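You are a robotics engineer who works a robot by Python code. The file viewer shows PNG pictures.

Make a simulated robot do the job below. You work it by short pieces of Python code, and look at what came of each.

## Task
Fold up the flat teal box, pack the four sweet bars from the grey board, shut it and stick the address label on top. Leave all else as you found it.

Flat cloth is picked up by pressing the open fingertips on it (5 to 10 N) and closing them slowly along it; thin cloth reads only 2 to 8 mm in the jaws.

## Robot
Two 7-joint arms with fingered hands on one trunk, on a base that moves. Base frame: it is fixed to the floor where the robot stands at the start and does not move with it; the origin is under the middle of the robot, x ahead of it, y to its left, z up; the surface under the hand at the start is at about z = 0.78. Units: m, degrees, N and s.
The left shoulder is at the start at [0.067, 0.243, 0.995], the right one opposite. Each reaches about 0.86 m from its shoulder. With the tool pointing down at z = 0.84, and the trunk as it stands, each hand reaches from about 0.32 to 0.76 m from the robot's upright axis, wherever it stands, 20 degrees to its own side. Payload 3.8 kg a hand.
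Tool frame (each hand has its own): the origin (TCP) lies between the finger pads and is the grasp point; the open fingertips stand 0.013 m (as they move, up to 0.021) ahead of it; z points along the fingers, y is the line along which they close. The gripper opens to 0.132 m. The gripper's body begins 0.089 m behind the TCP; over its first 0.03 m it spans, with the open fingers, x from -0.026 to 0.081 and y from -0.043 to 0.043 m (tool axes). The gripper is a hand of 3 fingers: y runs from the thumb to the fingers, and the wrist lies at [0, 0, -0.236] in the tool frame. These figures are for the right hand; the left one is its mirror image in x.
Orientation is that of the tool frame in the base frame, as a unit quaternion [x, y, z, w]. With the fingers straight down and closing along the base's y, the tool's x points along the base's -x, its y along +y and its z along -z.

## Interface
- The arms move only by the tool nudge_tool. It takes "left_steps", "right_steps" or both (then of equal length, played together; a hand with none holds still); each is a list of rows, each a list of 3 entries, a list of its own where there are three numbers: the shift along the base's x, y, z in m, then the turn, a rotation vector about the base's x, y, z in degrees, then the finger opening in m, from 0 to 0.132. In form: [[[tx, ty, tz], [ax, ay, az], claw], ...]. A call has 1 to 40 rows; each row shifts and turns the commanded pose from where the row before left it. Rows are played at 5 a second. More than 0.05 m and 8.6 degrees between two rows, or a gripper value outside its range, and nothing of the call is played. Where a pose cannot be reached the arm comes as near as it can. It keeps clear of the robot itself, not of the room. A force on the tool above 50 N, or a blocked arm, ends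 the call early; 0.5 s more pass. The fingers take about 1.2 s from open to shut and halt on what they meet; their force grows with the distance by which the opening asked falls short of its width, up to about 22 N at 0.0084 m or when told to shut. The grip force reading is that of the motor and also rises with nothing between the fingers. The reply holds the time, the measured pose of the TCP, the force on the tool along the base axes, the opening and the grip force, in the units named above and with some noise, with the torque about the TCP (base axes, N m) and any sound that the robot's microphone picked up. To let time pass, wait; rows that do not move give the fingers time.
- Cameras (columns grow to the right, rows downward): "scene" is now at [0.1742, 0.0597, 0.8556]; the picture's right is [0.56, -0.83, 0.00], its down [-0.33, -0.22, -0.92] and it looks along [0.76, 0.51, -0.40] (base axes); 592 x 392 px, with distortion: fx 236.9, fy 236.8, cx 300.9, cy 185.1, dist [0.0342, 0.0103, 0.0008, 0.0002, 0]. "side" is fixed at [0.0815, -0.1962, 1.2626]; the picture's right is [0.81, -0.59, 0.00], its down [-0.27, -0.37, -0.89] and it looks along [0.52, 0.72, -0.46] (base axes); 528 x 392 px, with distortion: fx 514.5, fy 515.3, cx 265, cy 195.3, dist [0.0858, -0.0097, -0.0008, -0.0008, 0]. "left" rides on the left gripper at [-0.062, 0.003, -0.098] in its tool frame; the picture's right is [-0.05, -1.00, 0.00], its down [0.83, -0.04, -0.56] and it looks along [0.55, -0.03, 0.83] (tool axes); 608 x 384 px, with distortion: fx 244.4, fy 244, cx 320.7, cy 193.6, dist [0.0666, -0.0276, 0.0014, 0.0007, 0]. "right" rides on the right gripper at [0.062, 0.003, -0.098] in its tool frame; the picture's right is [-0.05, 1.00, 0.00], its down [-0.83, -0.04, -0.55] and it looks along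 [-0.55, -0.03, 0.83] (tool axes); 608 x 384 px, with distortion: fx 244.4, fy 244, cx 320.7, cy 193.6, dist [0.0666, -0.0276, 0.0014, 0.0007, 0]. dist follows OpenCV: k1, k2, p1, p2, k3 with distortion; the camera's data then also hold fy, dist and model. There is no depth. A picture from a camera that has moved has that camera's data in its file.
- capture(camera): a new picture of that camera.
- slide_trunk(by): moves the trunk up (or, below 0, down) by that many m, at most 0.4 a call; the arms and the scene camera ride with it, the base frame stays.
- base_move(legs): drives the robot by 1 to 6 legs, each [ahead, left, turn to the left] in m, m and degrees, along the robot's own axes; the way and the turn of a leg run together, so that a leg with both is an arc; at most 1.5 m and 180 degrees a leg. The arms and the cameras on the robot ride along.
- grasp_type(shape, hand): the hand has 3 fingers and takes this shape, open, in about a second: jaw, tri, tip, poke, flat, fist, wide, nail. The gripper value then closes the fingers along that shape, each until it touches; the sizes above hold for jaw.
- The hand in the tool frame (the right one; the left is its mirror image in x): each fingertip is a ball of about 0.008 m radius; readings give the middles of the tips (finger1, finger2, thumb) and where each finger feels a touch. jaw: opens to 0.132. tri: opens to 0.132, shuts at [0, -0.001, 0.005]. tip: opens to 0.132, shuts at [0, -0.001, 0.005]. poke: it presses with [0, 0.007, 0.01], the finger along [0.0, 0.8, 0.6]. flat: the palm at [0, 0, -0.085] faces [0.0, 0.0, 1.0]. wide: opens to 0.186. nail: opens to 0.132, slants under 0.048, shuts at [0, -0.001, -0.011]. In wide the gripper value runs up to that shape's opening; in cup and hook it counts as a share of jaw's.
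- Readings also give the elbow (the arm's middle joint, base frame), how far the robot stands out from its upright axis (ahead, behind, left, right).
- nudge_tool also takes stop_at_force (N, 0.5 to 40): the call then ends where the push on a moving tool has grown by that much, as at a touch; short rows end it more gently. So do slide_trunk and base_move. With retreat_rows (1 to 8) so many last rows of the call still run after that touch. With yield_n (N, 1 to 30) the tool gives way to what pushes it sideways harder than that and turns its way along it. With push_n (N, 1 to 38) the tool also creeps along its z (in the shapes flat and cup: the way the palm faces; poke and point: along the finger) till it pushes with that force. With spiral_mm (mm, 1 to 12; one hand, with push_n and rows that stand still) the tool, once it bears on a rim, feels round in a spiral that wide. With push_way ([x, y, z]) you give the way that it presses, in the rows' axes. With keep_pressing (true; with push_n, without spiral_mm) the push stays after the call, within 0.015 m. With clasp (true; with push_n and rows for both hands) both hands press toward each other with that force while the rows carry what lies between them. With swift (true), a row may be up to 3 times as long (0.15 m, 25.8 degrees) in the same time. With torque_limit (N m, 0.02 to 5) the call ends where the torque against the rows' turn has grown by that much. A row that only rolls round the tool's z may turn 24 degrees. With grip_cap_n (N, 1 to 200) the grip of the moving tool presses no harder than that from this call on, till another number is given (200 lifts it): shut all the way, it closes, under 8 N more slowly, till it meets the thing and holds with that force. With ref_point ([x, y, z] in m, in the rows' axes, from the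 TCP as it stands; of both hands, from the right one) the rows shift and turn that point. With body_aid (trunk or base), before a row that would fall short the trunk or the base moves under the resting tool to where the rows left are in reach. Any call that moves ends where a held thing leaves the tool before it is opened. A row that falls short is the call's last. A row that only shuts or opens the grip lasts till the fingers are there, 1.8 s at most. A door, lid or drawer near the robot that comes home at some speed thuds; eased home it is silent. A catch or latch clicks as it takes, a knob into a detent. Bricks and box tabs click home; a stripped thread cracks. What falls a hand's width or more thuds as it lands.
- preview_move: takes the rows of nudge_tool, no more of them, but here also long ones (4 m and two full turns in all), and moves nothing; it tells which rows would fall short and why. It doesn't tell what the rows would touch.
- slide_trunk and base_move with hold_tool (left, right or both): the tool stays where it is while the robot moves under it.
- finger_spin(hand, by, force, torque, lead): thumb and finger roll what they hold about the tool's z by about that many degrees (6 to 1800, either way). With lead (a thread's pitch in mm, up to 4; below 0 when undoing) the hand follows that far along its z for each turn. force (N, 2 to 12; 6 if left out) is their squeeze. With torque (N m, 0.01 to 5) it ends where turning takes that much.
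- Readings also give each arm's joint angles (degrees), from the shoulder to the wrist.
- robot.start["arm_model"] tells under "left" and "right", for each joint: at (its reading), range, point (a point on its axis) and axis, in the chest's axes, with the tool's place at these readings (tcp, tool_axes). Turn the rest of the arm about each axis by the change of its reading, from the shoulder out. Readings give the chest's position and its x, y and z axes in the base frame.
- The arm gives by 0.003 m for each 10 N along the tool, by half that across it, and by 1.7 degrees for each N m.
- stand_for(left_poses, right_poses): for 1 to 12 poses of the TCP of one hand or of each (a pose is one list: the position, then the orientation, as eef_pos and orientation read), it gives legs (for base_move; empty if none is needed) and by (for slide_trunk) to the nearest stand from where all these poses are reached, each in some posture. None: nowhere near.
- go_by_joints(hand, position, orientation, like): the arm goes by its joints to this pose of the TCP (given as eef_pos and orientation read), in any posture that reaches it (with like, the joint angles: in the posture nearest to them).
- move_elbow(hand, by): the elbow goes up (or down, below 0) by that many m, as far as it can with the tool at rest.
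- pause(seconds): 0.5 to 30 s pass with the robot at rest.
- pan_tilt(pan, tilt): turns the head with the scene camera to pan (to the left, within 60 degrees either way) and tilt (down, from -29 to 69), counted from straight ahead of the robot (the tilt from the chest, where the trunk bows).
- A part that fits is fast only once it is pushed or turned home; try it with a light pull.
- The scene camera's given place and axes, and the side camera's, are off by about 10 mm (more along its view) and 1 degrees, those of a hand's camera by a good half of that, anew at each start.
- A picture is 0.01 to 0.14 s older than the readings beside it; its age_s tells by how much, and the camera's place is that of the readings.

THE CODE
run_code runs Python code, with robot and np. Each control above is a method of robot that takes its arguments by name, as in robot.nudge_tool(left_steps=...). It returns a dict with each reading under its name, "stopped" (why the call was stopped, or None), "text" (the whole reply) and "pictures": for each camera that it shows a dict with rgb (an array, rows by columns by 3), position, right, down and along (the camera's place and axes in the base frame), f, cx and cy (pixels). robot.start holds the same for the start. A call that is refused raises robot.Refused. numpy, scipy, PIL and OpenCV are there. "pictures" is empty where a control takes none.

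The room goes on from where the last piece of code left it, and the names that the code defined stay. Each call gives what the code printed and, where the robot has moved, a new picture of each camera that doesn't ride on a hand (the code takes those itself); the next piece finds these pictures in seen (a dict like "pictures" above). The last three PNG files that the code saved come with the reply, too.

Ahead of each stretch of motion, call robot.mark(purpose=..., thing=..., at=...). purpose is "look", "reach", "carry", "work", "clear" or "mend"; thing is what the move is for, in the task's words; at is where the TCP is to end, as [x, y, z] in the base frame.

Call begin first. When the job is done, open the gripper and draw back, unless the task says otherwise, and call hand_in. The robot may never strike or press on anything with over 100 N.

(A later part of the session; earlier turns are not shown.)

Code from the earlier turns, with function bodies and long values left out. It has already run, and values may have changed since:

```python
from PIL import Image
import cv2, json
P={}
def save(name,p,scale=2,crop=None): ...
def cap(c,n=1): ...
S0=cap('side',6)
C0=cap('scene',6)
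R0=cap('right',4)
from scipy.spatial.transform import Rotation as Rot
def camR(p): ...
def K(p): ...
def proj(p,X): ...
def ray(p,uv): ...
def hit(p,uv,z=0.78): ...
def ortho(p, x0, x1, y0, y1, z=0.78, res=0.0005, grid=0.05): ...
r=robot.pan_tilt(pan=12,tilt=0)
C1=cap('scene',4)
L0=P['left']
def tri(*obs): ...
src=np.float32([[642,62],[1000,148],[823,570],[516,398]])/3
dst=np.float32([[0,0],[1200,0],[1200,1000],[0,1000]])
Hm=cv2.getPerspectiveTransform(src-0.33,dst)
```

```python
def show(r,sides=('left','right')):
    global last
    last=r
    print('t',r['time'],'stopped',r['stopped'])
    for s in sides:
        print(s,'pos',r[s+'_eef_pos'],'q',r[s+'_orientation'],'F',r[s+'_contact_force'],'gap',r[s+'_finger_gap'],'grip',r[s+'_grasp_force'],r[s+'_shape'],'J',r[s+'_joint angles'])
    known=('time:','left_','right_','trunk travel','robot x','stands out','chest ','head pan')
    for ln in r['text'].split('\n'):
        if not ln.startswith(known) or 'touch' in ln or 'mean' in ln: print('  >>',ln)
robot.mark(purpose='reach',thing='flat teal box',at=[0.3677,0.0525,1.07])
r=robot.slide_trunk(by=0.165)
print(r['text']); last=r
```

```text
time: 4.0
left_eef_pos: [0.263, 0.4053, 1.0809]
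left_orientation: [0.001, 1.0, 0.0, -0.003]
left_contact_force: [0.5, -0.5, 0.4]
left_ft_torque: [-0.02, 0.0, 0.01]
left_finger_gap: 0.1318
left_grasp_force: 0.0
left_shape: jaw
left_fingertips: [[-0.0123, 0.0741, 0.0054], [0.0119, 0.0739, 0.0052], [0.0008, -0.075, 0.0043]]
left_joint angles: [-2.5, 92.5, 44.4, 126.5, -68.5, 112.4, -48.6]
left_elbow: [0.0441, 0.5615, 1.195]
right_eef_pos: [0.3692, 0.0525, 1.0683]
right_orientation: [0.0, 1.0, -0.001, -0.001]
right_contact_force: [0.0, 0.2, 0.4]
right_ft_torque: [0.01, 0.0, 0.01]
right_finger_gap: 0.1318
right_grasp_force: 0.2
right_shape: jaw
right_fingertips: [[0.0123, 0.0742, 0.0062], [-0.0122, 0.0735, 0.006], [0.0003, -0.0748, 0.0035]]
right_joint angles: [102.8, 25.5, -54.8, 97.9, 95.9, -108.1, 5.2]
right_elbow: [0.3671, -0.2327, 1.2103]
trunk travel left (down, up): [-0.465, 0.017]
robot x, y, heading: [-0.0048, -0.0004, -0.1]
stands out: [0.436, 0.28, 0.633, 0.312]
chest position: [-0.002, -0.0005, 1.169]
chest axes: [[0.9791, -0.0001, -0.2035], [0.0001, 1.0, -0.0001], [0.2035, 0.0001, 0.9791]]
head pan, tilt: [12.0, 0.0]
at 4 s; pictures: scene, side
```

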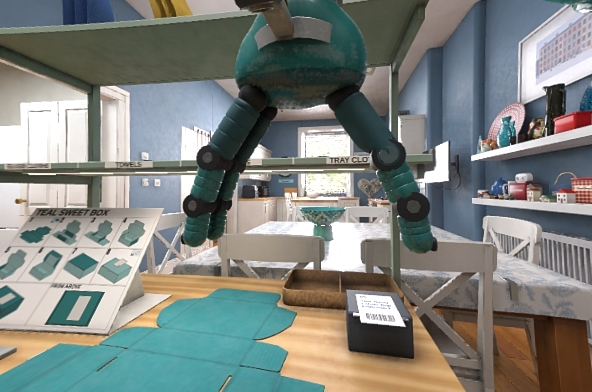

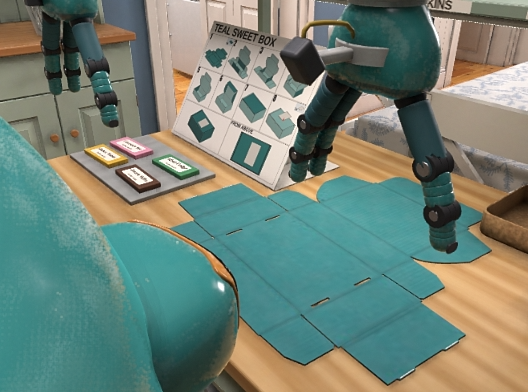

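```python
S1=cap('side',6); C2=cap('scene',6); R1=cap('right',6); st1=last
save('s.png',S1,4,(150,160,528,392))
save('c.png',C2,4,(0,260,440,392))
save('r.png',R1,3,(150,60,608,384))
for p in (C2,R1): print({k:v for k,v in p.items() if k!='rgb'})
```

```text
{'position': array([0.2111, 0.022 , 1.0926]), 'right': array([ 0.2074, -0.9783,  0.    ]), 'down': array([-4.e-04, -1.e-04, -1.e+00]), 'along': array([ 9.783e-01,  2.074e-01, -4.000e-04]), 'f': 236.9, 'cx': 300.9, 'cy': 185.1, 'fy': 236.8, 'dist': array([0.0342, 0.0103, 0.0008, 0.0002, 0.    ]), 'model': 'radial', 'age_s': 0.031}
{'position': array([0.3048, 0.0547, 1.1662]), 'right': array([ 0.0521,  0.9986, -0.0028]), 'down': array([ 0.8312, -0.0419,  0.5543]), 'along': array([ 0.5535, -0.0312, -0.8323]), 'f': 244.4, 'cx': 320.7, 'cy': 193.6, 'fy': 244.0, 'dist': array([ 0.0666, -0.0276,  0.0014,  0.0007,  0.    ]), 'model': 'radial', 'age_s': 0.043}
at 4 s; pictures: s.png, c.png, r.png
```

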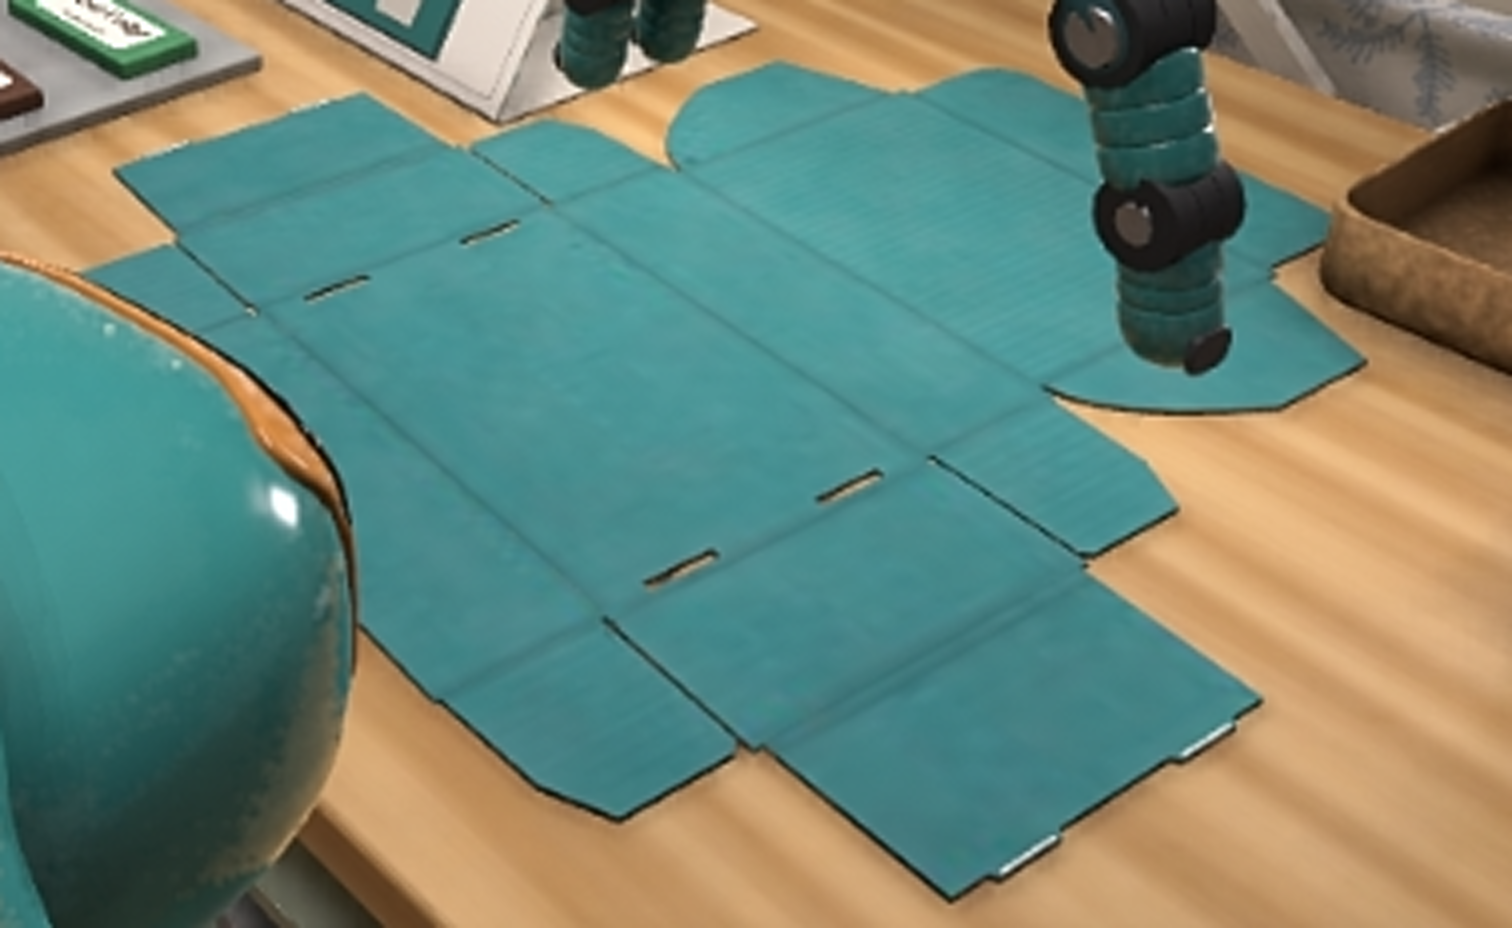

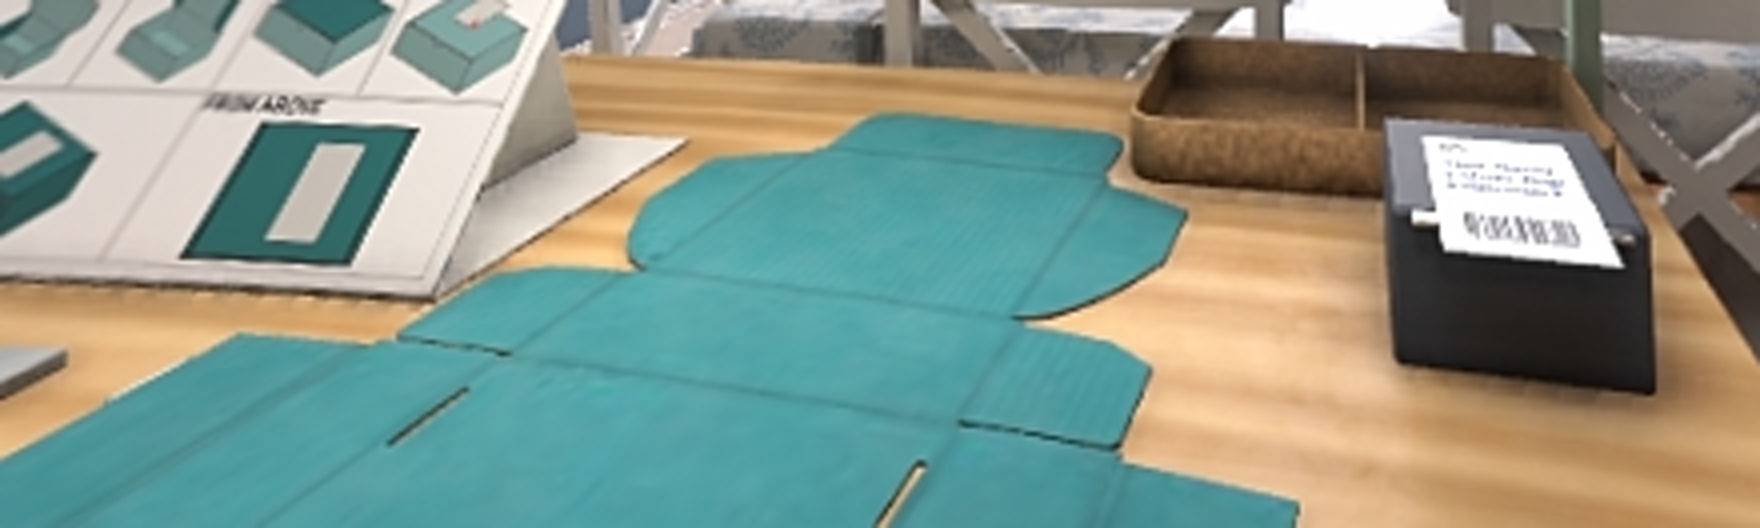

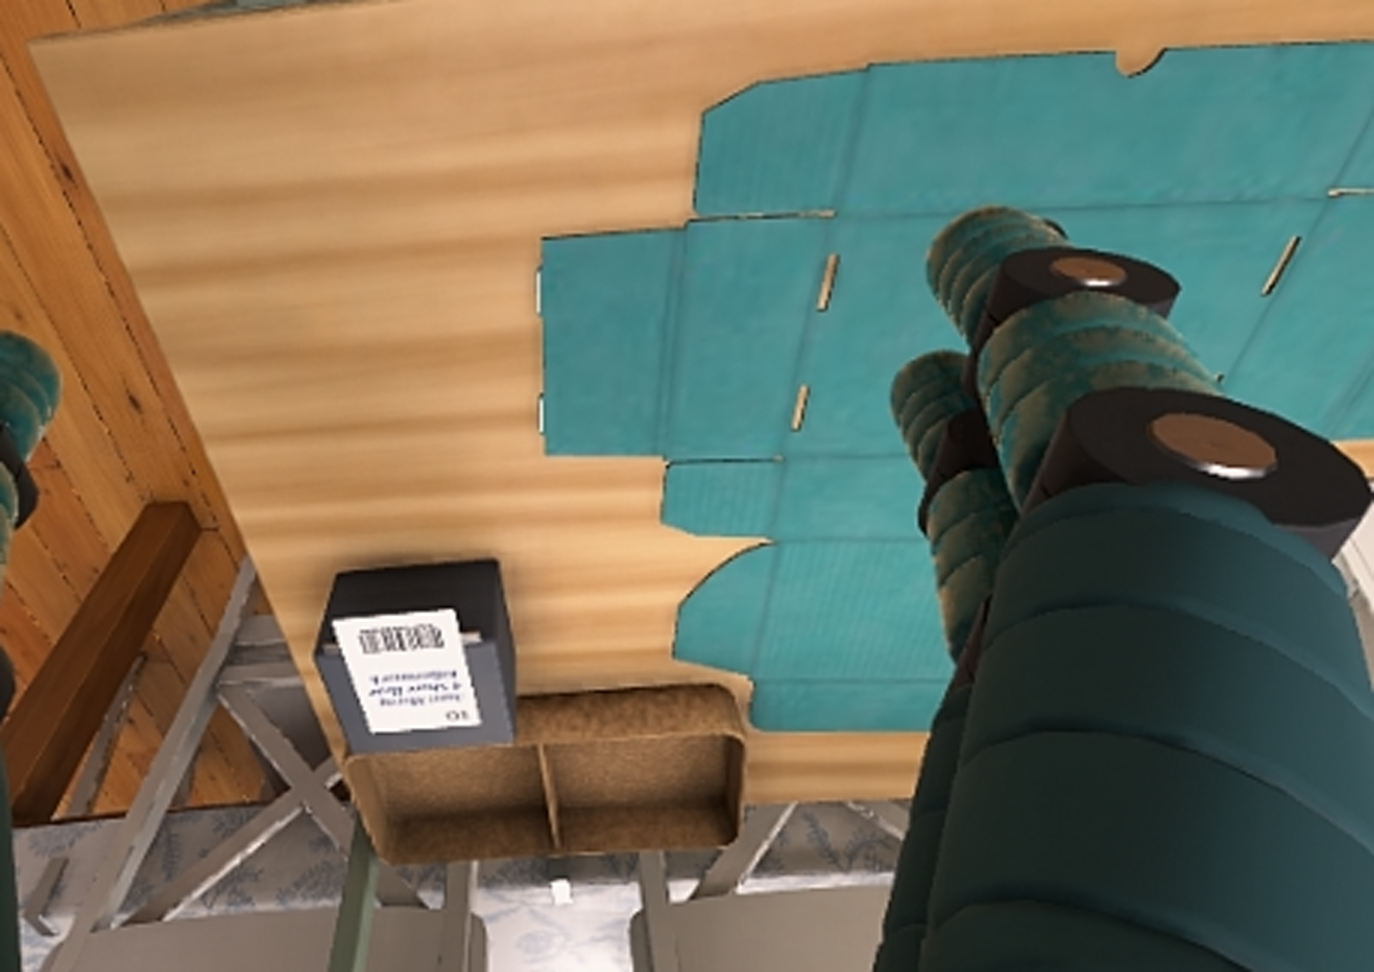

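```python
from scipy.optimize import least_squares
def px(uv,s,crop=(0,0)): return (np.array(uv,float)+0.5)/s-0.5+np.array(crop[:2])
CAL={c:np.zeros(6) for c in ['side','scene','left','right']}
def corr(p,c,cal=None):
    d=(cal or CAL)[c]; q=dict(p); R=camR(p)
    U,_,Vt=np.linalg.svd(R); R=U@Vt
    q['position']=np.array(p['position'])+d[:3]@R
    R2=Rot.from_rotvec(d[3:]).as_matrix()@R
    q['right'],q['down'],q['along']=R2
    return q
def tips(r,s):
    R=Rot.from_quat(r[s+'_orientation']).as_matrix()
    return np.array(r[s+'_eef_pos'])+np.array(r[s+'_fingertips'])@R.T
FE={'ec1':(0.138,0.197),'ec2':(0.15,0.172),'ic':(0.076,0.28),'cc':(0.081,0.121),'sl':(0.043,0.115),'d1':(0.28,0.183),'d2':(0.22,0.183),'lh':(0.157,0.116),'lc':(0.317,0.116)}
OBS=[]
def addobs(p,c,s,crop,d,w=1.0):
    for k,uv in d.items(): OBS.append((p,c,k,px(uv,s,crop),w))
addobs(S1,'side',4,(150,160),{'ec1 FR':(619,819),'ec2 FR':(539,788),'ec1 BR':(1179,510),'ec2 BR':(1146,461),'ic FR':(951,898),'ic BR':(1263,700),'ic FL':(114,170),'ic BL':(363,92),'cc FR':(606,620),'cc BR':(930,458),'cc FL':(256,313),'cc BL':(549,203),'sl FR':(682,569),'sl BR':(850,486),'sl FL':(337,288),'sl BL':(490,232),'d1 BR':(1366,361),'d2 BR':(1282,407),'d1 BL':(779,61),'lh BR':(1045,387),'lh BL':(680,168),'lc BR':(1274,274),'lc BL':(908,92)})
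addobs(C2,'scene',4,(0,260),{'ec1 BR':(1153,366),'ec2 BR':(1114,342),'ic BR':(1299,502),'ic BL':(240,335),'cc BR':(961,423),'cc BL':(510,353),'sl BL':(428,416),'sl BR':(900,496),'d1 BR':(1187,213),'d2 BR':(1164,265),'lh BR':(1014,319),'lc BR':(1108,178),'lc BL':(829,151)})
addobs(R1,'right',3,(150,60),{'ec1 FR':(705,113),'ec2 FR':(759,82),'ic FR':(542,239),'ic BR':(546,455),'cc FR':(833,214),'cc BR':(781,459),'cc FL':(1330,194),'sl FR':(828,282),'sl BR':(801,408),'sl FL':(1282,265),'ec1 BR':(662,522),'ec2 BR':(695,536),'d1 BR':(673,657),'d2 BR':(679,608),'lh BR':(771,541),'lc BR':(751,679)})
addobs(R0,'right',2,(0,0),{'ec1 FR':(843,273),'ec2 FR':(906,243),'ic FR':(671,389),'ic BR':(671,566),'cc BR':(895,571),'sl BR':(916,532),'ec1 BR':(777,615),'ec2 BR':(815,628),'d1 BR':(783,711),'d2 BR':(788,677)})
addobs(C1,'scene',2.5,(0,0),{'ec1 FR':(535,788),'ec2 FR':(455,797),'ic FR':(769,737),'ic BR':(812,646),'cc FR':(470,714),'sl FR':(510,686),'sl BR':(584,645),'ic BL':(218,615)})
KOBS=[]
t0=tips(robot.start,'right'); t1=tips(st1,'right'); tl0=tips(robot.start,'left')
KOBS+=[(C1,'scene',t0[2],px((1017,478),2.5),0.7),(C1,'scene',t0[0],px((531,480),2.5),0.7),(C1,'scene',t0[1],px((572,481),2.5),0.7)]
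KOBS+=[(S1,'side',t1[2],px((1168,322),4,(150,160)),0.6),(S1,'side',t1[0],px((592,55),4,(150,160)),0.6),(S1,'side',t1[1],px((668,31),4,(150,160)),0.6)]
KOBS+=[(S0,'side',tl0[2],px((385,737),3),0.6),(S0,'side',tl0[0],px((235,604),3),0.6),(S0,'side',tl0[1],px((283,591),3),0.6),(S0,'side',t0[0],px((880,938),3),0.6)]
KOBS+=[(R0,'right',t0[2],px((296,385),2),0.3),(R0,'right',t0[0],px((962,301),2),0.3),(R0,'right',t0[1],px((925,387),2),0.3)]
names=list(FE)
def unpack(x):
    cal={c:x[6*i:6*i+6] for i,c in enumerate(['side','scene','left','right'])}
    return cal,x[24:28],{n:x[28+2*i:30+2*i] for i,n in enumerate(names)}
def fpos(k,bp,fe):
    n,q=k.split(); a,b=fe[n]; u=a*(1 if q[0]=='B' else -1); v=b*(1 if q[1]=='L' else -1)
    c,s=np.cos(bp[3]),np.sin(bp[3])
    return np.array([bp[0]+c*u-s*v,bp[1]+s*u+c*v,bp[2]])
ZT=[0.782,0.004]
def res(x):
    cal,bp,fe=unpack(x); out=[]; cache={}
    def cc(p,c):
        if id(p) not in cache: cache[id(p)]=corr(p,c,cal)
        return cache[id(p)]
    for p,c,k,uv,w in OBS: out+=list((proj(cc(p,c),fpos(k,bp,fe))-uv)*w/0.6)
    for p,c,X,uv,w in KOBS: out+=list((proj(cc(p,c),X)-uv)*w/0.6)
    for c in cal:
        s=1 if c in('side','scene') else 0.6
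        out+=list(cal[c][:3]/(0.008*s))+list(cal[c][3:]/(0.015*s))
    out.append((bp[2]-ZT[0])/ZT[1])
    return np.array(out)
x0=np.r_[np.zeros(24),0.535,0.345,0.782,-0.02,np.array([FE[n] for n in names]).ravel()]
sol=least_squares(res,x0,loss='soft_l1',x_scale=0.01)
CAL,BP,FE=unpack(sol.x)
np.set_printoptions(precision=4,suppress=True,linewidth=160)
print(CAL,BP,np.degrees(BP[3]),FE,sep='\n'); print(np.sqrt(np.mean(sol.fun**2)), np.abs(sol.fun).max())
print(sol.fun[2*len(OBS):2*len(OBS)+2*len(KOBS)].round(1))
Image.fromarray(ortho(corr(S1,'side'),0.33,0.98,0.0,0.7,z=BP[2],res=0.0005)).save('o1.png')
```

```text
{'side': array([ 0.0013, -0.0013, -0.0089,  0.0097, -0.0013, -0.0022]), 'scene': array([ 0.0052, -0.0004, -0.0074, -0.024 ,  0.0066, -0.0022]), 'left': array([ 0.,  0., -0.,  0., -0., -0.]), 'right': array([ 0.0054,  0.0017,  0.0054, -0.0066,  0.0003, -0.0045])}
[ 0.5344  0.3414  0.7809 -0.0202]
-1.1589654606259203
{'ec1': array([0.135 , 0.1957]), 'ec2': array([0.1478, 0.171 ]), 'ic': array([0.0736, 0.2751]), 'cc': array([0.0811, 0.1224]), 'sl': array([0.0419, 0.1174]), 'd1': array([0.2782, 0.1762]), 'd2': array([0.2211, 0.1774]), 'lh': array([0.1549, 0.1147]), 'lc': array([0.3087, 0.1109])}
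2.1728483902143516 18.44562052861059
[ -0.1  -2.4  -0.2   1.3  -0.1   0.2   0.2  -2.7  -0.2   0.5   1.3  -0.    2.    0.8  18.4  -3.1 -14.4   5.9  -0.7   0.    0.   -0.7  -0.4  -1.4   0.4   1.1]
at 4 s; pictures: o1.png
```

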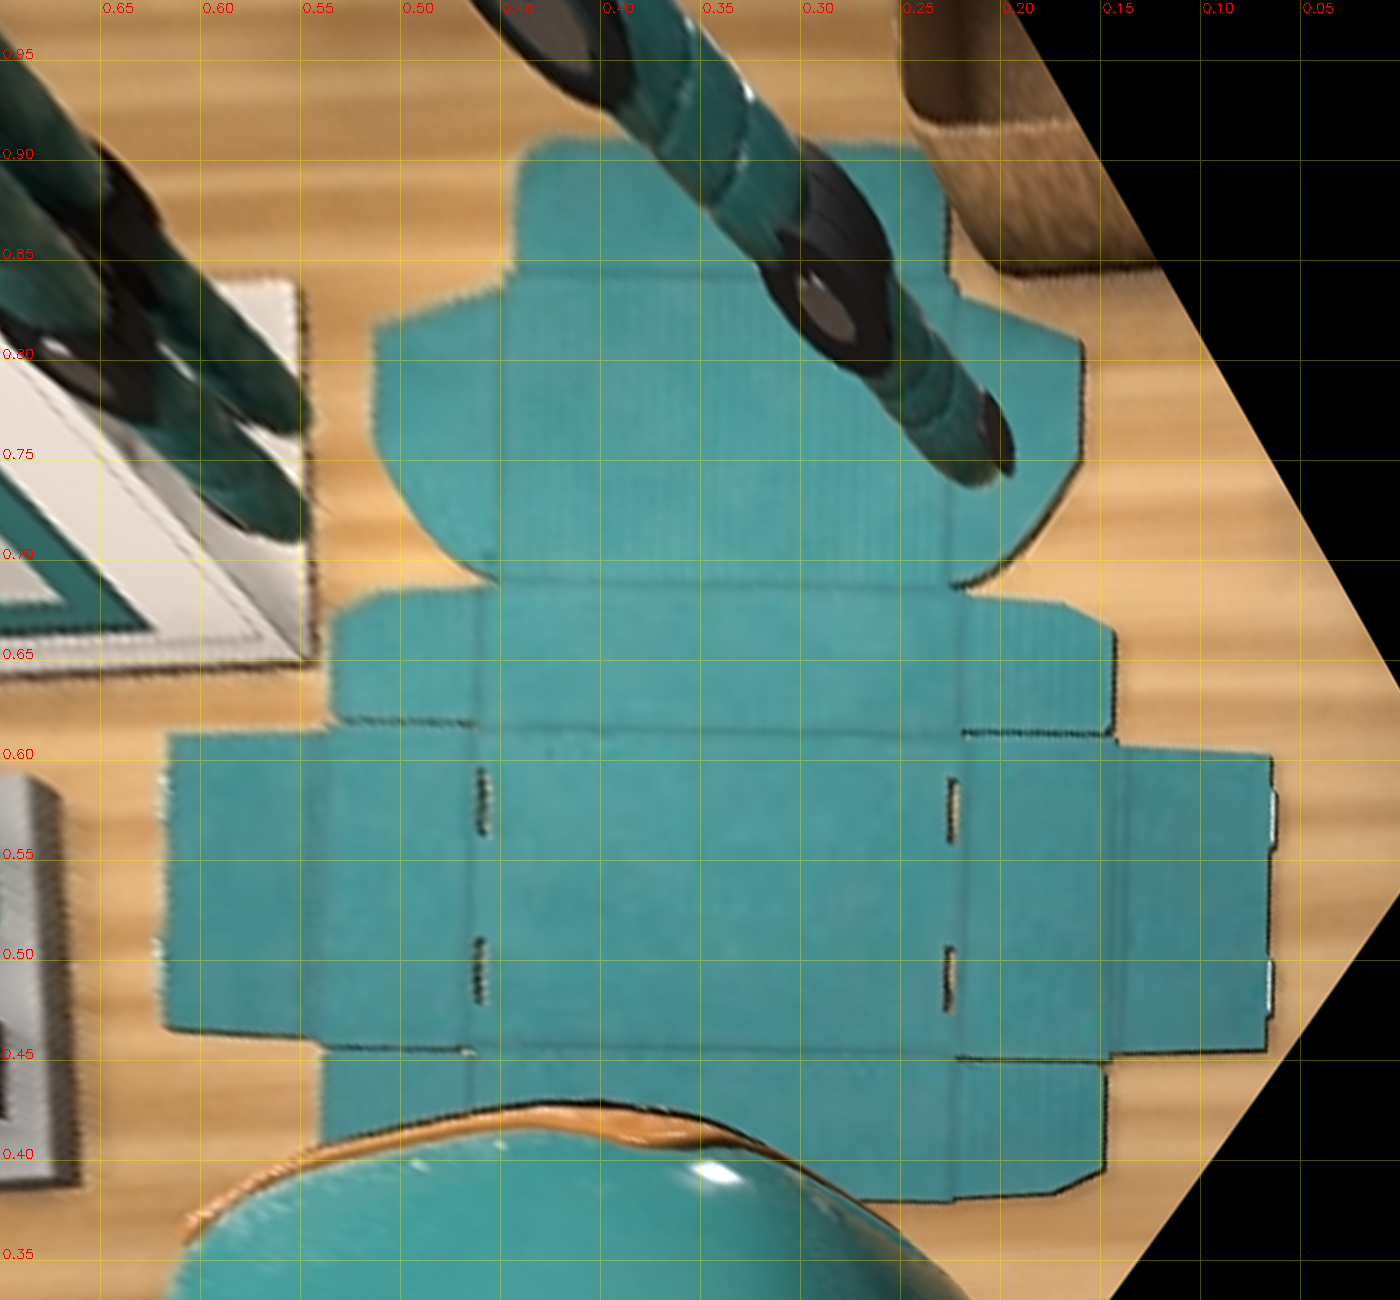

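```python
KOBS[7],KOBS[8]=(S0,'side',tl0[1],KOBS[7][3],0.6),(S0,'side',tl0[0],KOBS[8][3],0.6)
sol=least_squares(res,sol.x,loss='soft_l1',x_scale=0.01); CAL,BP,FE=unpack(sol.x); print(BP,np.abs(sol.fun).max())
AM=robot.start['arm_model']
def fk(side,q,chest):
    m=AM[side]; R=np.eye(3); t=np.zeros(3); pts=[];axs=[]
    for i in range(7):
        p=np.array(m['point'][i]); a=np.array(m['axis'][i]); a=a/np.linalg.norm(a)
        pts.append(R@p+t); axs.append(R@a)
        Ri=cv2.Rodrigues(a*np.radians(q[i]-m['at'][i]))[0]
        t=t+R@(p-Ri@p); R=R@Ri
    cp,cR=chest
    T=R@np.array(m['tool_axes']).T
    return cp+cR@(R@np.array(m['tcp'])+t), cR@T, cp+np.array(pts)@cR.T, np.array(axs)@cR.T
def chest_of(r): return np.array(r['chest position']),np.array(r['chest axes']).T
for s in ['left','right']:
    p,R,pts,_=fk(s,last[s+'_joint angles'],chest_of(last)); print(p,last[s+'_eef_pos'],Rot.from_matrix(R).as_quat()); print(pts)
def ik(side,pos,R,q0,chest,it=60,wn=0.15):
    rg=np.array(AM[side]['range']); q=np.array(q0,float); mid=rg.mean(1); hw=(rg[:,1]-rg[:,0])/2
    for k in range(it):
        p,Rc,pts,ax=fk(side,q,chest)
        e=np.r_[pos-p,0.25*Rot.from_matrix(R@Rc.T).as_rotvec()]
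        J=np.vstack([np.cross(ax,p-pts).T,0.25*ax.T])
        n=(q-mid)/hw
        W=np.ones(7); 
        Jp=J.T@np.linalg.inv(J@J.T+1e-4*np.eye(6))
        dq=Jp@e+(np.eye(7)-Jp@J)@(-wn*n**7)*(k<it-10)
        m=np.abs(dq).max()
        if m>0.3: dq*=0.3/m
        q=np.clip(q+np.degrees(dq),rg[:,0],rg[:,1])
    p,Rc,pts,ax=fk(side,q,chest)
    return q,np.linalg.norm(pos-p),np.degrees(Rot.from_matrix(R@Rc.T).magnitude()),pts
def frame(z,y):
    z=np.array(z,float); z/=np.linalg.norm(z); y=np.array(y,float); y=y-z*(y@z); y/=np.linalg.norm(y)
    return np.array([np.cross(y,z),y,z]).T
def B2W(u,v,w=0,bp=None):
    bp=BP if bp is None else bp
    c,s=np.cos(bp[3]),np.sin(bp[3]); return np.array([bp[0]+c*u-s*v,bp[1]+s*u+c*v,bp[2]+w])
cp,cR=chest_of(last)
tests={'F thumb':((-0.14,-0.05,0.01),(0,0,-1),(1,0,0)),'F fing':((-0.14,-0.05,0.01),(0,0,-1),(-1,0,0)),
 'F push':((-0.06,-0.05,0.06),(0.6,0,-0.8),(1,0,0)),
 'side':((0,-0.26,0.01),(0,0,-1),(0,1,0)),'side tilt':((0,-0.26,0.01),(0,0.5,-0.85),(0,1,0)),'side top':((0,-0.12,0.15),(0,0.3,-1),(0,1,0)),
 'hold':((0,-0.05,0.01),(0,0,-1),(0,1,0)),'back ear':((0.11,-0.18,0.01),(0,0,-1),(0,1,0)),'back ear t':((0.11,-0.18,0.01),(0.4,0,-1),(0,1,0)),
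 'dust':((0.1,-0.15,0.18),(1,0.2,-0.5),(0,1,0)),'tuck':((0.08,-0.03,0.3),(1,0,-0.3),(0,0,-1))}
for dx in [0,0.06,0.1]:
    ch=(cp+np.array([dx,0.34,0]),cR); print('dx',dx)
    for n,(u,z,y) in tests.items():
        q,ep,er,pts=ik('right',B2W(*u),frame(z,y),[60,30,-40,80,70,-80,0],ch)
        print('  ',n,q.round(0),round(ep,3),round(er,1),'elbow',pts[3].round(2))
```

```text
[ 0.5353  0.3405  0.7808 -0.0225] 13.355505181810894
[0.2625 0.4052 1.0806] [0.263, 0.4053, 1.0809] [ 0.      1.     -0.0004 -0.0026]
[[0.0176 0.1734 1.1649]
 [0.0167 0.2424 1.1651]
 [0.0165 0.339  1.1695]
 [0.0417 0.5638 1.1945]
 [0.1231 0.529  1.2404]
 [0.2638 0.4054 1.3169]
 [0.2635 0.4054 1.2618]]
[0.3681 0.0514 1.0683] [0.3692, 0.0525, 1.0683] [ 0.0006  1.     -0.0011 -0.0019]
[[ 0.0176 -0.1744  1.1649]
 [ 0.0419 -0.236   1.1842]
 [ 0.1382 -0.2431  1.1891]
 [ 0.3646 -0.2317  1.21  ]
 [ 0.386  -0.1398  1.2421]
 [ 0.369   0.052   1.3046]
 [ 0.3688  0.0519  1.2496]]
dx 0
   F thumb [ 75.  36. -74. 104.  69. -85.  82.] 0.0 0.0 elbow [0.33 0.   1.06]
   F fing [ 79.  37. -80. 104.  72. -80. -96.] 0.0 0.0 elbow [0.34 0.01 1.09]
   F push [ 59.  32. -61. 116.  20. -96.  80.] 0.0 0.0 elbow [ 0.29 -0.    0.99]
   side [ 68.  53. -62.  80.  75. -81. -50.] 0.0 0.0 elbow [ 0.29 -0.09  1.08]
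   side tilt [ 52.  52. -37.  70.  93. -77. -76.] 0.0 0.0 elbow [ 0.24 -0.11  1.03]
   side top [ 80.  50. -57.  86.  92. -83. -40.] 0.0 0.0 elbow [ 0.32 -0.06  1.13]
   hold [ 80.  27. -70.  67.  74. -82. -34.] 0.0 0.0 elbow [0.35 0.06 1.08]
   back ear [ 84.  19. -56.  19.  70. -79. -75.] 0.0 0.0 elbow [0.35 0.11 1.09]
   back ear t [ 69.  38. -58.  70.  53. -68. -45.] 0.0 0.0 elbow [ 0.31 -0.02  1.05]
   dust [ 60.  55. -54. 110.  14. -57. -17.] 0.0 0.0 elbow [ 0.26 -0.11  1.06]
   tuck [108.  42. -93. 110.  21. -83. -72.] 0.0 0.0 elbow [0.35 0.03 1.24]
dx 0.06
   F thumb [ 74.  37. -78. 115.  67. -85.  94.] 0.0 0.0 elbow [ 0.39 -0.    1.06]
   F fing [ 79.  38. -83. 116.  69. -80. -84.] 0.0 0.0 elbow [0.39 0.   1.09]
   F push [  58.   32.  -67.  126.   18. -103.   87.] 0.0 0.0 elbow [ 0.34 -0.    0.98]
   side [ 63.  60. -61.  97.  74. -81. -41.] 0.0 0.0 elbow [ 0.32 -0.12  1.08]
   side tilt [ 41.  59. -34.  87.  93. -74. -69.] 0.0 0.0 elbow [ 0.25 -0.15  1.03]
   side top [ 76.  56. -56. 102.  91. -82. -30.] 0.0 0.0 elbow [ 0.36 -0.09  1.13]
   hold [ 79.  33. -74.  85.  73. -82. -22.] 0.0 0.0 elbow [0.4  0.03 1.08]
   back ear [ 76.  37. -64.  61.  74. -82. -52.] 0.0 0.0 elbow [0.39 0.   1.08]
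   back ear t [ 65.  46. -60.  88.  50. -72. -34.] 0.0 0.0 elbow [ 0.35 -0.06  1.05]
   dust [ 57.  59. -55. 123.  10. -64. -11.] 0.0 0.0 elbow [ 0.3  -0.13  1.06]
   tuck [114.  42. -99. 122.  25. -91. -62.] 0.0 0.0 elbow [0.41 0.04 1.28]
dx 0.1
   F thumb [ 74.  37. -81. 122.  65. -86. 101.] 0.0 0.0 elbow [ 0.43 -0.    1.06]
   F fing [ 79.  38. -86. 122.  66. -81. -77.] 0.0 0.0 elbow [0.44 0.   1.09]
   F push [  54.   30.  -68.  132.   14. -110.   88.] 0.0 0.0 elbow [0.36 0.   0.96]
   side [ 59.  64. -61. 107.  72. -80. -36.] 0.0 0.0 elbow [ 0.34 -0.14  1.09]
   side tilt [ 35.  63. -32.  97.  92. -71. -65.] 0.0 0.0 elbow [ 0.26 -0.17  1.03]
   side top [ 73.  59. -55. 112.  90. -81. -24.] 0.0 0.0 elbow [ 0.38 -0.11  1.13]
   hold [ 78.  36. -76.  95.  72. -82. -14.] 0.0 0.0 elbow [0.44 0.01 1.08]
   back ear [ 73.  43. -66.  76.  75. -82. -44.] 0.0 0.0 elbow [ 0.42 -0.03  1.08]
   back ear t [ 62.  50. -61.  98.  48. -74. -28.] 0.0 0.0 elbow [ 0.38 -0.08  1.05]
   dust [ 54.  61. -55. 131.   7. -69.  -9.] 0.0 0.0 elbow [ 0.33 -0.14  1.06]
   tuck [ 121.   39. -105.  129.   29.  -95.  -53.] 0.0 0.0 elbow [0.44 0.06 1.31]
at 4 s; pictures: none, as the robot has not moved
```

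```python
rr=sol.fun[:2*len(OBS)].reshape(-1,2)
print([(OBS[i][1],OBS[i][2],rr[i].round(1)) for i in range(len(OBS)) if np.abs(rr[i]).max()>3], sol.fun[2*len(OBS):2*len(OBS)+2*len(KOBS)].round(1))
robot.mark(purpose='reach',thing='flat teal box',at=[0.42,0.39,1.068])
r=robot.base_move(legs=[[0.05,0.34,0]]); show(r); print(r['robot x, y, heading'],r['chest position'])
r=robot.grasp_type(shape='nail',hand='right'); show(r,['right']); print(r['right_fingertips'])
C3=cap('scene',4); save('c.png',C3,4,(160,0,460,280))
R2=cap('right',4); save('r.png',R2,2); st2=last
```

```text
[('right', 'ec2 BR', array([-5.7, -0.9])), ('scene', 'ic BL', array([-13.4,  -0.9]))] [ 0.  -2.4 -0.4  1.2 -0.4  0.1  0.8 -2.9 -0.3  0.2  1.1 -0.4  1.1  0.7  0.3  1.4  1.2  1.  -1.1  0.  -0.1 -0.7 -0.2 -1.7  0.6  0.8]
t 13.6 stopped stopped in leg 1: the robot was blocked (base on something outside, ahead, 0.05 m up); the commanded pose is now the measured one
left pos [0.3058, 0.7141, 1.0817] q [0.0, 1.0, -0.002, -0.001] F [-0.5, -0.7, -0.7] gap 0.1318 grip 0.0 jaw J [-2.5, 92.4, 44.6, 126.4, -68.4, 112.5, -48.7]
right pos [0.4138, 0.3595, 1.07] q [-0.001, 1.0, -0.002, 0.001] F [0.1, 0.6, 0.1] gap 0.1318 grip 0.0 jaw J [103.0, 25.6, -54.8, 98.0, 95.9, -108.1, 5.3]
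  >> stops so far: 1
  >> stopped in leg 1: the robot was blocked (base on something outside, ahead, 0.05 m up); the commanded pose is now the measured one
[0.0428, 0.3067, 0.3] [0.043, 0.3076, 1.1687]
t 14.5 stopped None
right pos [0.4135, 0.3592, 1.0702] q [-0.001, 1.0, -0.001, 0.001] F [0.1, 0.1, 0.6] gap 0.1318 grip 0.0 nail J [103.0, 25.6, -54.7, 98.0, 95.9, -108.1, 5.3]
  >> stops so far: 1
[[0.0123, 0.0742, 0.0062], [-0.0122, 0.0735, 0.006], [0.0003, -0.0748, 0.0035]]
at 14 s; pictures: scene, side, c.png, r.png
```

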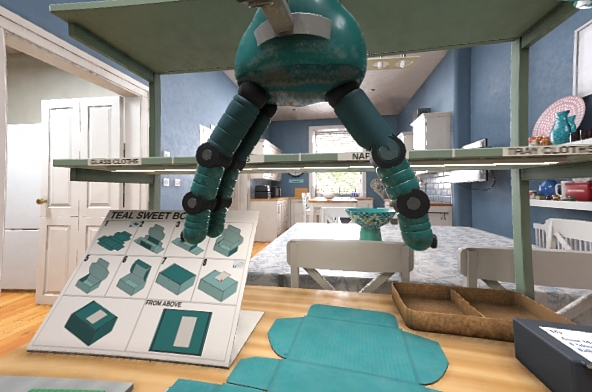

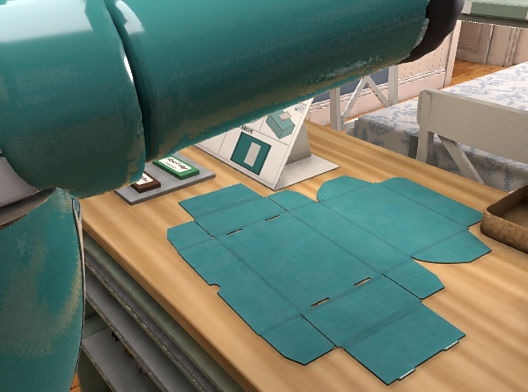

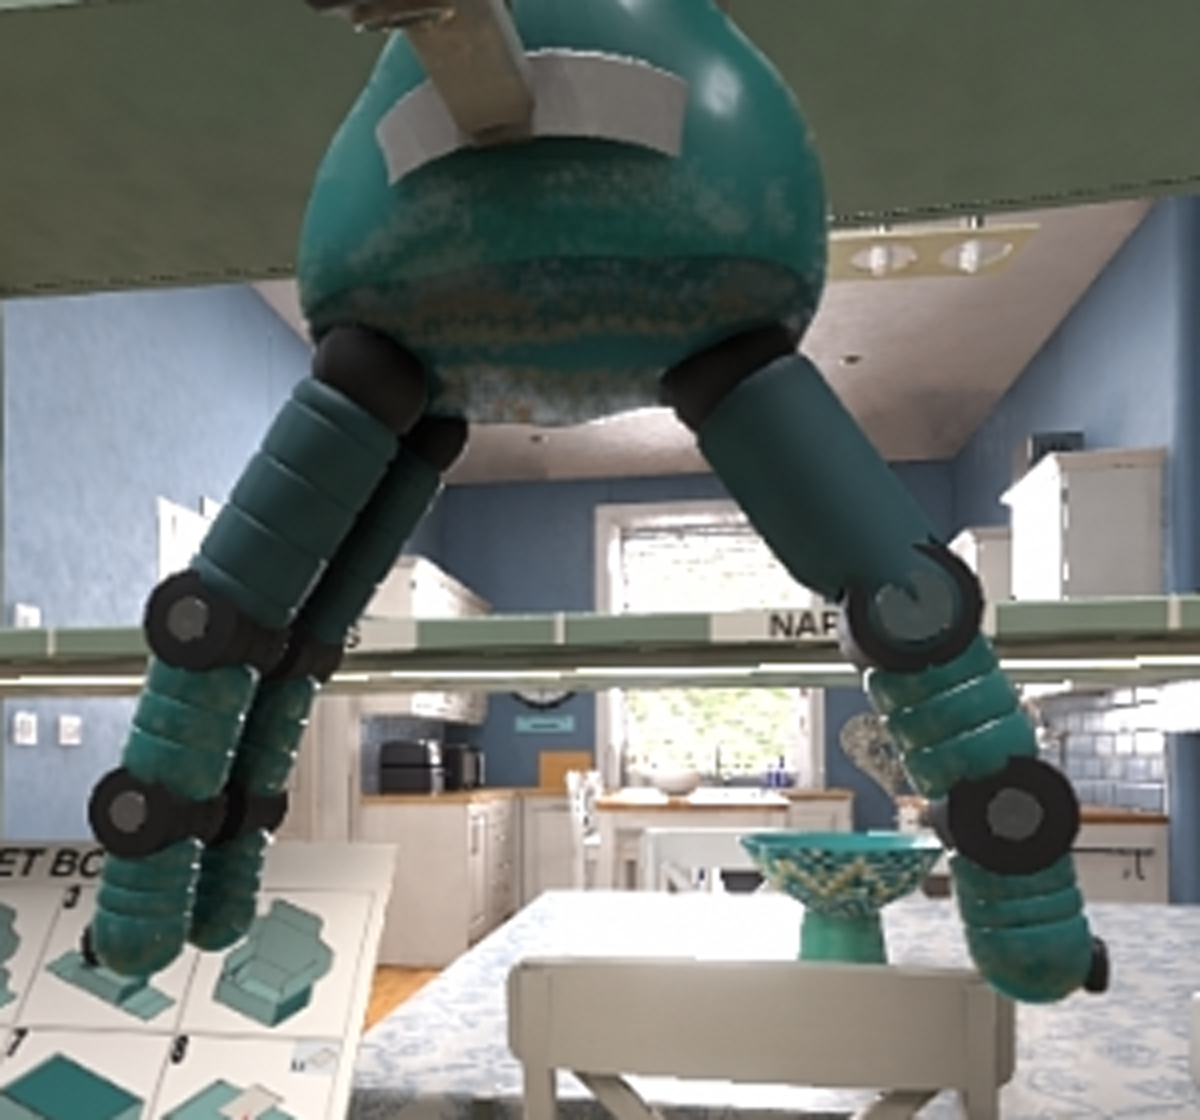

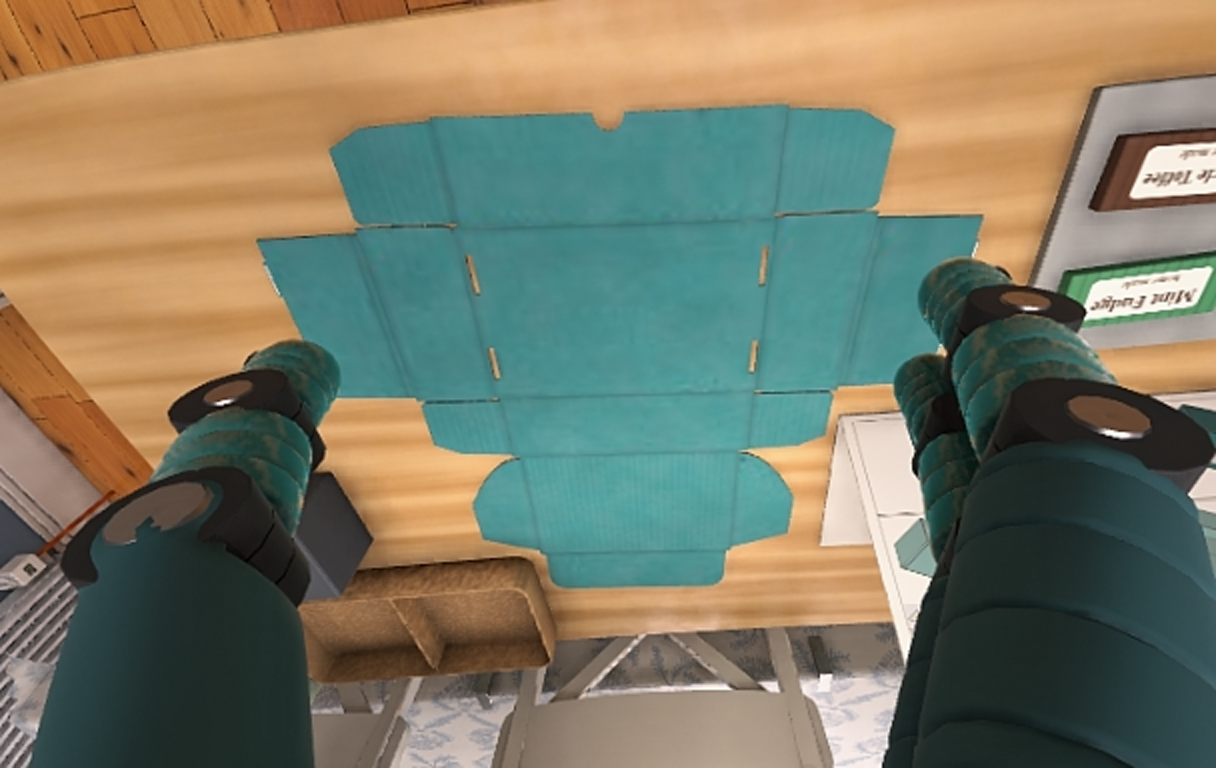

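```python
OBS=[o for o in OBS if not((o[0] is C1 and o[2]=='ic BL') or (o[0] is R0 and o[2]=='ec2 BR'))]
addobs(R2,'right',2,(0,0),{'ec1 FR':(330,150),'ec2 FR':(359,128),'ec1 FL':(895,128),'ec2 FL':(864,110),'ic FR':(257,239),'ic FL':(983,214),'cc FR':(455,226),'cc FL':(776,215),'cc BR':(498,400),'cc BL':(755,393),'sl FR':(473,275),'sl BR':(494,363),'sl FL':(764,265),'sl BL':(753,356),'ec1 BR':(434,445),'ec1 BL':(826,435),'d1 BR':(482,540),'d1 BL':(789,534),'lh BR':(520,458),'lh BL':(741,452),'lc BR':(543,551),'lc BL':(730,548)})
sol=least_squares(res,sol.x,loss='soft_l1',x_scale=0.01); CAL,BP,FE=unpack(sol.x); print(CAL,BP,FE,np.sqrt(np.mean(sol.fun**2)),np.abs(sol.fun).max(),sep='\n')
CMD={}
def meas(s,r=None):
    r=r or last
    return np.array(r[s+'_eef_pos'],float),Rot.from_quat(r[s+'_orientation']).as_matrix()
def sync(s,gap=None):
    p,R=meas(s); CMD[s]=[p,R,gap if gap is not None else (CMD[s][2] if s in CMD else 0.132)]
sync('left',0.132); sync('right',0.132)
def rv(R): return Rot.from_matrix(R).as_rotvec()
def RV(axis,deg): 
    a=np.array(axis,float); return Rot.from_rotvec(a/np.linalg.norm(a)*np.radians(deg)).as_matrix()
def dense(start,wps,step=0.002):
    # piecewise linear dense path through waypoints (pos,R,gap)
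    P_=[start[0]];Rs=[start[1]];G=[start[2]]
    for p,R,g in wps:
        p0,R0_,g0=P_[-1],Rs[-1],G[-1]
        p=p0 if p is None else np.array(p,float); R=R0_ if R is None else R; g=g0 if g is None else g
        w=rv(R@R0_.T); n=max(2,int(max(np.linalg.norm(p-p0)/step,np.degrees(np.linalg.norm(w))/0.5,abs(g-g0)/0.002)))
        for t in np.linspace(0,1,n+1)[1:]:
            P_.append(p0+(p-p0)*t); Rs.append(Rot.from_rotvec(w*t).as_matrix()@R0_); G.append(g0+(g-g0)*t)
    return np.array(P_),np.array(Rs),np.array(G)
def plan(s,wps,v=0.03,w=7.5,n=None,smooth=8,ease=True,start=None):
    P_,Rs,G=dense(start or CMD[s],wps)
    if smooth and len(P_)>2*smooth+2:
        pad=np.vstack([2*P_[0]-P_[smooth:0:-1],P_,2*P_[-1]-P_[-2:-smooth-2:-1]]); k=np.hanning(2*smooth+3)[1:-1]; k/=k.sum()
        P_=np.stack([np.convolve(pad[:,i],k,'valid') for i in range(3)],1)
    dr=np.degrees(Rot.from_matrix(Rs[1:]@Rs[:-1].transpose(0,2,1)).magnitude())
    c=np.r_[0,np.cumsum(np.maximum.reduce([np.linalg.norm(np.diff(P_,axis=0),axis=1)/v,dr/w,np.abs(np.diff(G))/0.025,np.full(len(dr),1e-6)]))]
    m=max(1,int(np.ceil(c[-1]+(1.2 if ease and c[-1]>2 else 0))))
    n=max(n or 0,m)
    sp=np.ones(n)
    if ease and n>3: sp[0]=sp[-1]=0.5; sp[1]=sp[-2]=0.9
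    ts=np.cumsum(sp)/sp.sum()*c[-1]
    out=[]
    for t in ts:
        f=np.interp(t,c,np.arange(len(c))); i=min(int(f),len(c)-2); a=f-i
        out.append([P_[i]*(1-a)+P_[i+1]*a,Rot.from_rotvec(rv(Rs[i+1]@Rs[i].T)*a).as_matrix()@Rs[i],G[i]*(1-a)+G[i+1]*a])
    return out
def rows(s,poses):
    p0,R0_,_=CMD[s]; out=[]
    for p,R,g in poses:
        out.append([[float(x) for x in p-p0],[float(x) for x in np.degrees(rv(R@R0_.T))],float(np.clip(g,0,0.186))]); p0,R0_=p,R
    return out
def play(left=None,right=None,quiet=False,**kw):
    pl={s:list(p) for s,p in (('left',left),('right',right)) if p}
    n=max(len(p) for p in pl.values())
    for s in pl: pl[s]+= [pl[s][-1]]*(n-len(pl[s]))
    for i in range(0,n,40):
        r=robot.nudge_tool(**{s+'_steps':rows(s,p[i:i+40]) for s,p in pl.items()},**kw)
        global last; last=r
        for s,p in pl.items():
            e=p[min(i+39,n-1)]; CMD[s]=[e[0].copy(),e[1].copy(),e[2]]
        if r['stopped']: 
            for s in pl: sync(s)
            break
    if not quiet: show(r,list(pl))
    return r
def both(lw,rw,**k):
    a=plan('left',lw,**k); b=plan('right',rw,**k); n=max(len(a),len(b))
    return plan('left',lw,n=n,**k),plan('right',rw,n=n,**k)
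def prev(left=None,right=None):
    pl={s:list(p) for s,p in (('left',left),('right',right)) if p}
    n=max(len(p) for p in pl.values())
    for s in pl: 
        pl[s]+= [pl[s][-1]]*(n-len(pl[s]))
        if n>40: pl[s]=[pl[s][i] for i in np.linspace(0,n-1,40).round().astype(int)]
    r=robot.preview_move(**{s+'_steps':rows(s,p) for s,p in pl.items()}); print('PREVIEW:',r['text'][:900]); return r
def simik(s,poses,q0=None,verbose=4):
    q=np.array(q0 if q0 is not None else last[s+'_joint angles'],float); ch=chest_of(last); out=[]
    for i,(p,R,g) in enumerate(poses):
        q,ep,er,pts=ik(s,p,R,q,ch,it=14,wn=0.05); out.append((q,pts))
        if ep>0.002 or er>1 or (verbose and (i%verbose==0 or i==len(poses)-1)): print(s[0],i,p.round(3),q.round(0),round(ep,3),round(er,1),'elb',pts[3].round(2),'wr',pts[5].round(2))
    return out
Rl0=CMD['left'][1]
for sg in (1,-1):
    pl=plan('left',[((0.40,0.64,1.03),RV((0,0,1),90*sg)@Rl0,None),((0.52,0.45,0.9),frame((0,0,-1),(0,-1,0)),None)])
    print(sg); simik('left',pl,verbose=8); prev(left=pl)
save('c.png',C3,8,(120,285,260,370))
```

```text
{'side': array([ 0.002 , -0.0012, -0.0078,  0.0102, -0.0004, -0.0011]), 'scene': array([ 0.0053, -0.0005, -0.0068, -0.0228,  0.0073, -0.0021]), 'left': array([ 0.,  0.,  0., -0., -0.,  0.]), 'right': array([ 0.0055,  0.0023,  0.0053, -0.0072,  0.001 , -0.0022])}
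[ 0.5342  0.3413  0.7806 -0.0187]
{'ec1': array([0.1348, 0.1956]), 'ec2': array([0.1475, 0.171 ]), 'ic': array([0.0737, 0.2749]), 'cc': array([0.0811, 0.1222]), 'sl': array([0.0419, 0.1174]), 'd1': array([0.2783, 0.1765]), 'd2': array([0.2211, 0.1773]), 'lh': array([0.1549, 0.1144]), 'lc': array([0.3071, 0.1115])}
0.7763368629072699
4.0457688997455445
1
l 0 [0.309 0.711 1.08 ] [ -5.  94.  45. 126. -68. 110. -45.] 0.0 0.0 elb [0.08 0.87 1.2 ] wr [0.31 0.71 1.32]
l 8 [0.37  0.664 1.047] [-15. 116.  37. 122. -65.  84.  11.] 0.0 0.0 elb [0.12 0.84 1.3 ] wr [0.37 0.66 1.28]
l 16 [0.439 0.579 0.988] [-32. 145.  38. 113. -56.  58.  71.] 0.0 0.0 elb [0.23 0.73 1.37] wr [0.44 0.58 1.22]
l 18 [0.458 0.548 0.967] [-43. 147.  48. 109. -60.  58.  90.] 0.006 1.6 elb [0.26 0.73 1.35] wr [0.46 0.56 1.21]
l 19 [0.468 0.533 0.957] [-50. 147.  56. 106. -63.  60. 101.] 0.014 2.8 elb [0.27 0.73 1.33] wr [0.47 0.55 1.2 ]
l 20 [0.477 0.517 0.946] [-57. 147.  64. 104. -67.  63. 111.] 0.026 4.4 elb [0.28 0.74 1.31] wr [0.48 0.55 1.19]
l 21 [0.487 0.502 0.936] [-63. 147.  70. 101. -71.  65. 120.] 0.043 6.5 elb [0.28 0.74 1.29] wr [0.49 0.55 1.19]
l 22 [0.497 0.487 0.925] [-66. 147.  74.  99. -73.  66. 129.] 0.067 9.2 elb [0.28 0.74 1.28] wr [0.5  0.55 1.19]
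l 23 [0.506 0.471 0.915] [-66. 147.  74.  96. -73.  65. 137.] 0.092 12.3 elb [0.28 0.74 1.28] wr [0.5  0.56 1.19]
l 24 [0.515 0.458 0.905] [-66. 147.  73.  95. -73.  64. 144.] 0.115 15.0 elb [0.28 0.74 1.28] wr [0.51 0.57 1.19]
l 25 [0.52 0.45 0.9 ] [-66. 147.  73.  94. -73.  63. 148.] 0.128 16.4 elb [0.28 0.74 1.28] wr [0.51 0.57 1.19]
PREVIEW: left hand would fall short: row 21, 22, 23, 24, 25, 26 (row 21: joint 1, 2 at its end (1 is at the shoulder); short by 0.015 m and 5.0 degrees; another posture of the arm reaches the last pose; with body_aid the robot looks for a place from which the rows are in reach)
left fingertips at the last pose, as now bent (base frame): [[0.509, 0.375, 0.895], [0.533, 0.375, 0.895], [0.521, 0.524, 0.896]]
-1
l 0 [0.309 0.711 1.08 ] [ -4.  94.  45. 126. -68. 111. -53.] 0.0 0.0 elb [0.08 0.87 1.2 ] wr [0.31 0.71 1.32]
l 8 [0.37  0.664 1.047] [ -10.  117.   31.  122.  -64.   83. -111.] 0.0 0.0 elb [0.12 0.83 1.31] wr [0.37 0.66 1.28]
l 16 [0.439 0.579 0.988] [ -38.  142.   46.  113.  -60.   62. -164.] 0.0 0.0 elb [0.23 0.75 1.35] wr [0.44 0.58 1.22]
l 18 [0.458 0.548 0.967] [ -50.  146.   58.  108.  -65.   63. -172.] 0.0 2.0 elb [0.26 0.74 1.33] wr [0.46 0.55 1.2 ]
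l 19 [0.468 0.533 0.957] [ -61.  147.   70.  106.  -70.   67. -172.] 0.0 5.7 elb [0.28 0.74 1.3 ] wr [0.47 0.53 1.19]
l 20 [0.477 0.517 0.946] [ -66.  147.   78.  103.  -74.   70. -172.] 0.024 12.6 elb [0.28 0.74 1.28] wr [0.48 0.53 1.2 ]
l 21 [0.487 0.502 0.936] [ -66.  147.   79.  101.  -74.   69. -172.] 0.05 22.1 elb [0.28 0.74 1.29] wr [0.49 0.53 1.21]
l 22 [0.497 0.487 0.925] [ -66.  147.   79.   98.  -74.   68. -172.] 0.077 31.7 elb [0.28 0.74 1.29] wr [0.5  0.54 1.22]
l 23 [0.506 0.471 0.915] [ -66.  147.   80.   96.  -74.   67. -172.] 0.103 41.3 elb [0.28 0.74 1.29] wr [0.5  0.55 1.23]
l 24 [0.515 0.458 0.905] [ -66.  147.   81.   93.  -73.   67. -172.] 0.129 50.0 elb [0.28 0.74 1.29] wr [0.51 0.55 1.24]
l 25 [0.52 0.45 0.9 ] [ -66.  147.   82.   92.  -73.   66. -172.] 0.143 54.8 elb [0.28 0.74 1.29] wr [0.51 0.55 1.24]
PREVIEW: left hand would fall short: row 20, 21, 22, 23, 24, 25, 26 (row 20: joint 1, 7 at its end (1 is at the shoulder); short by 0.01 m and 4.0 degrees; another posture of the arm reaches the last pose; with body_aid the robot looks for a place from which the rows are in reach)
left fingertips at the last pose, as now bent (base frame): [[0.509, 0.375, 0.895], [0.533, 0.375, 0.895], [0.521, 0.524, 0.896]]
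at 14 s; pictures: scene, side, c.png
```

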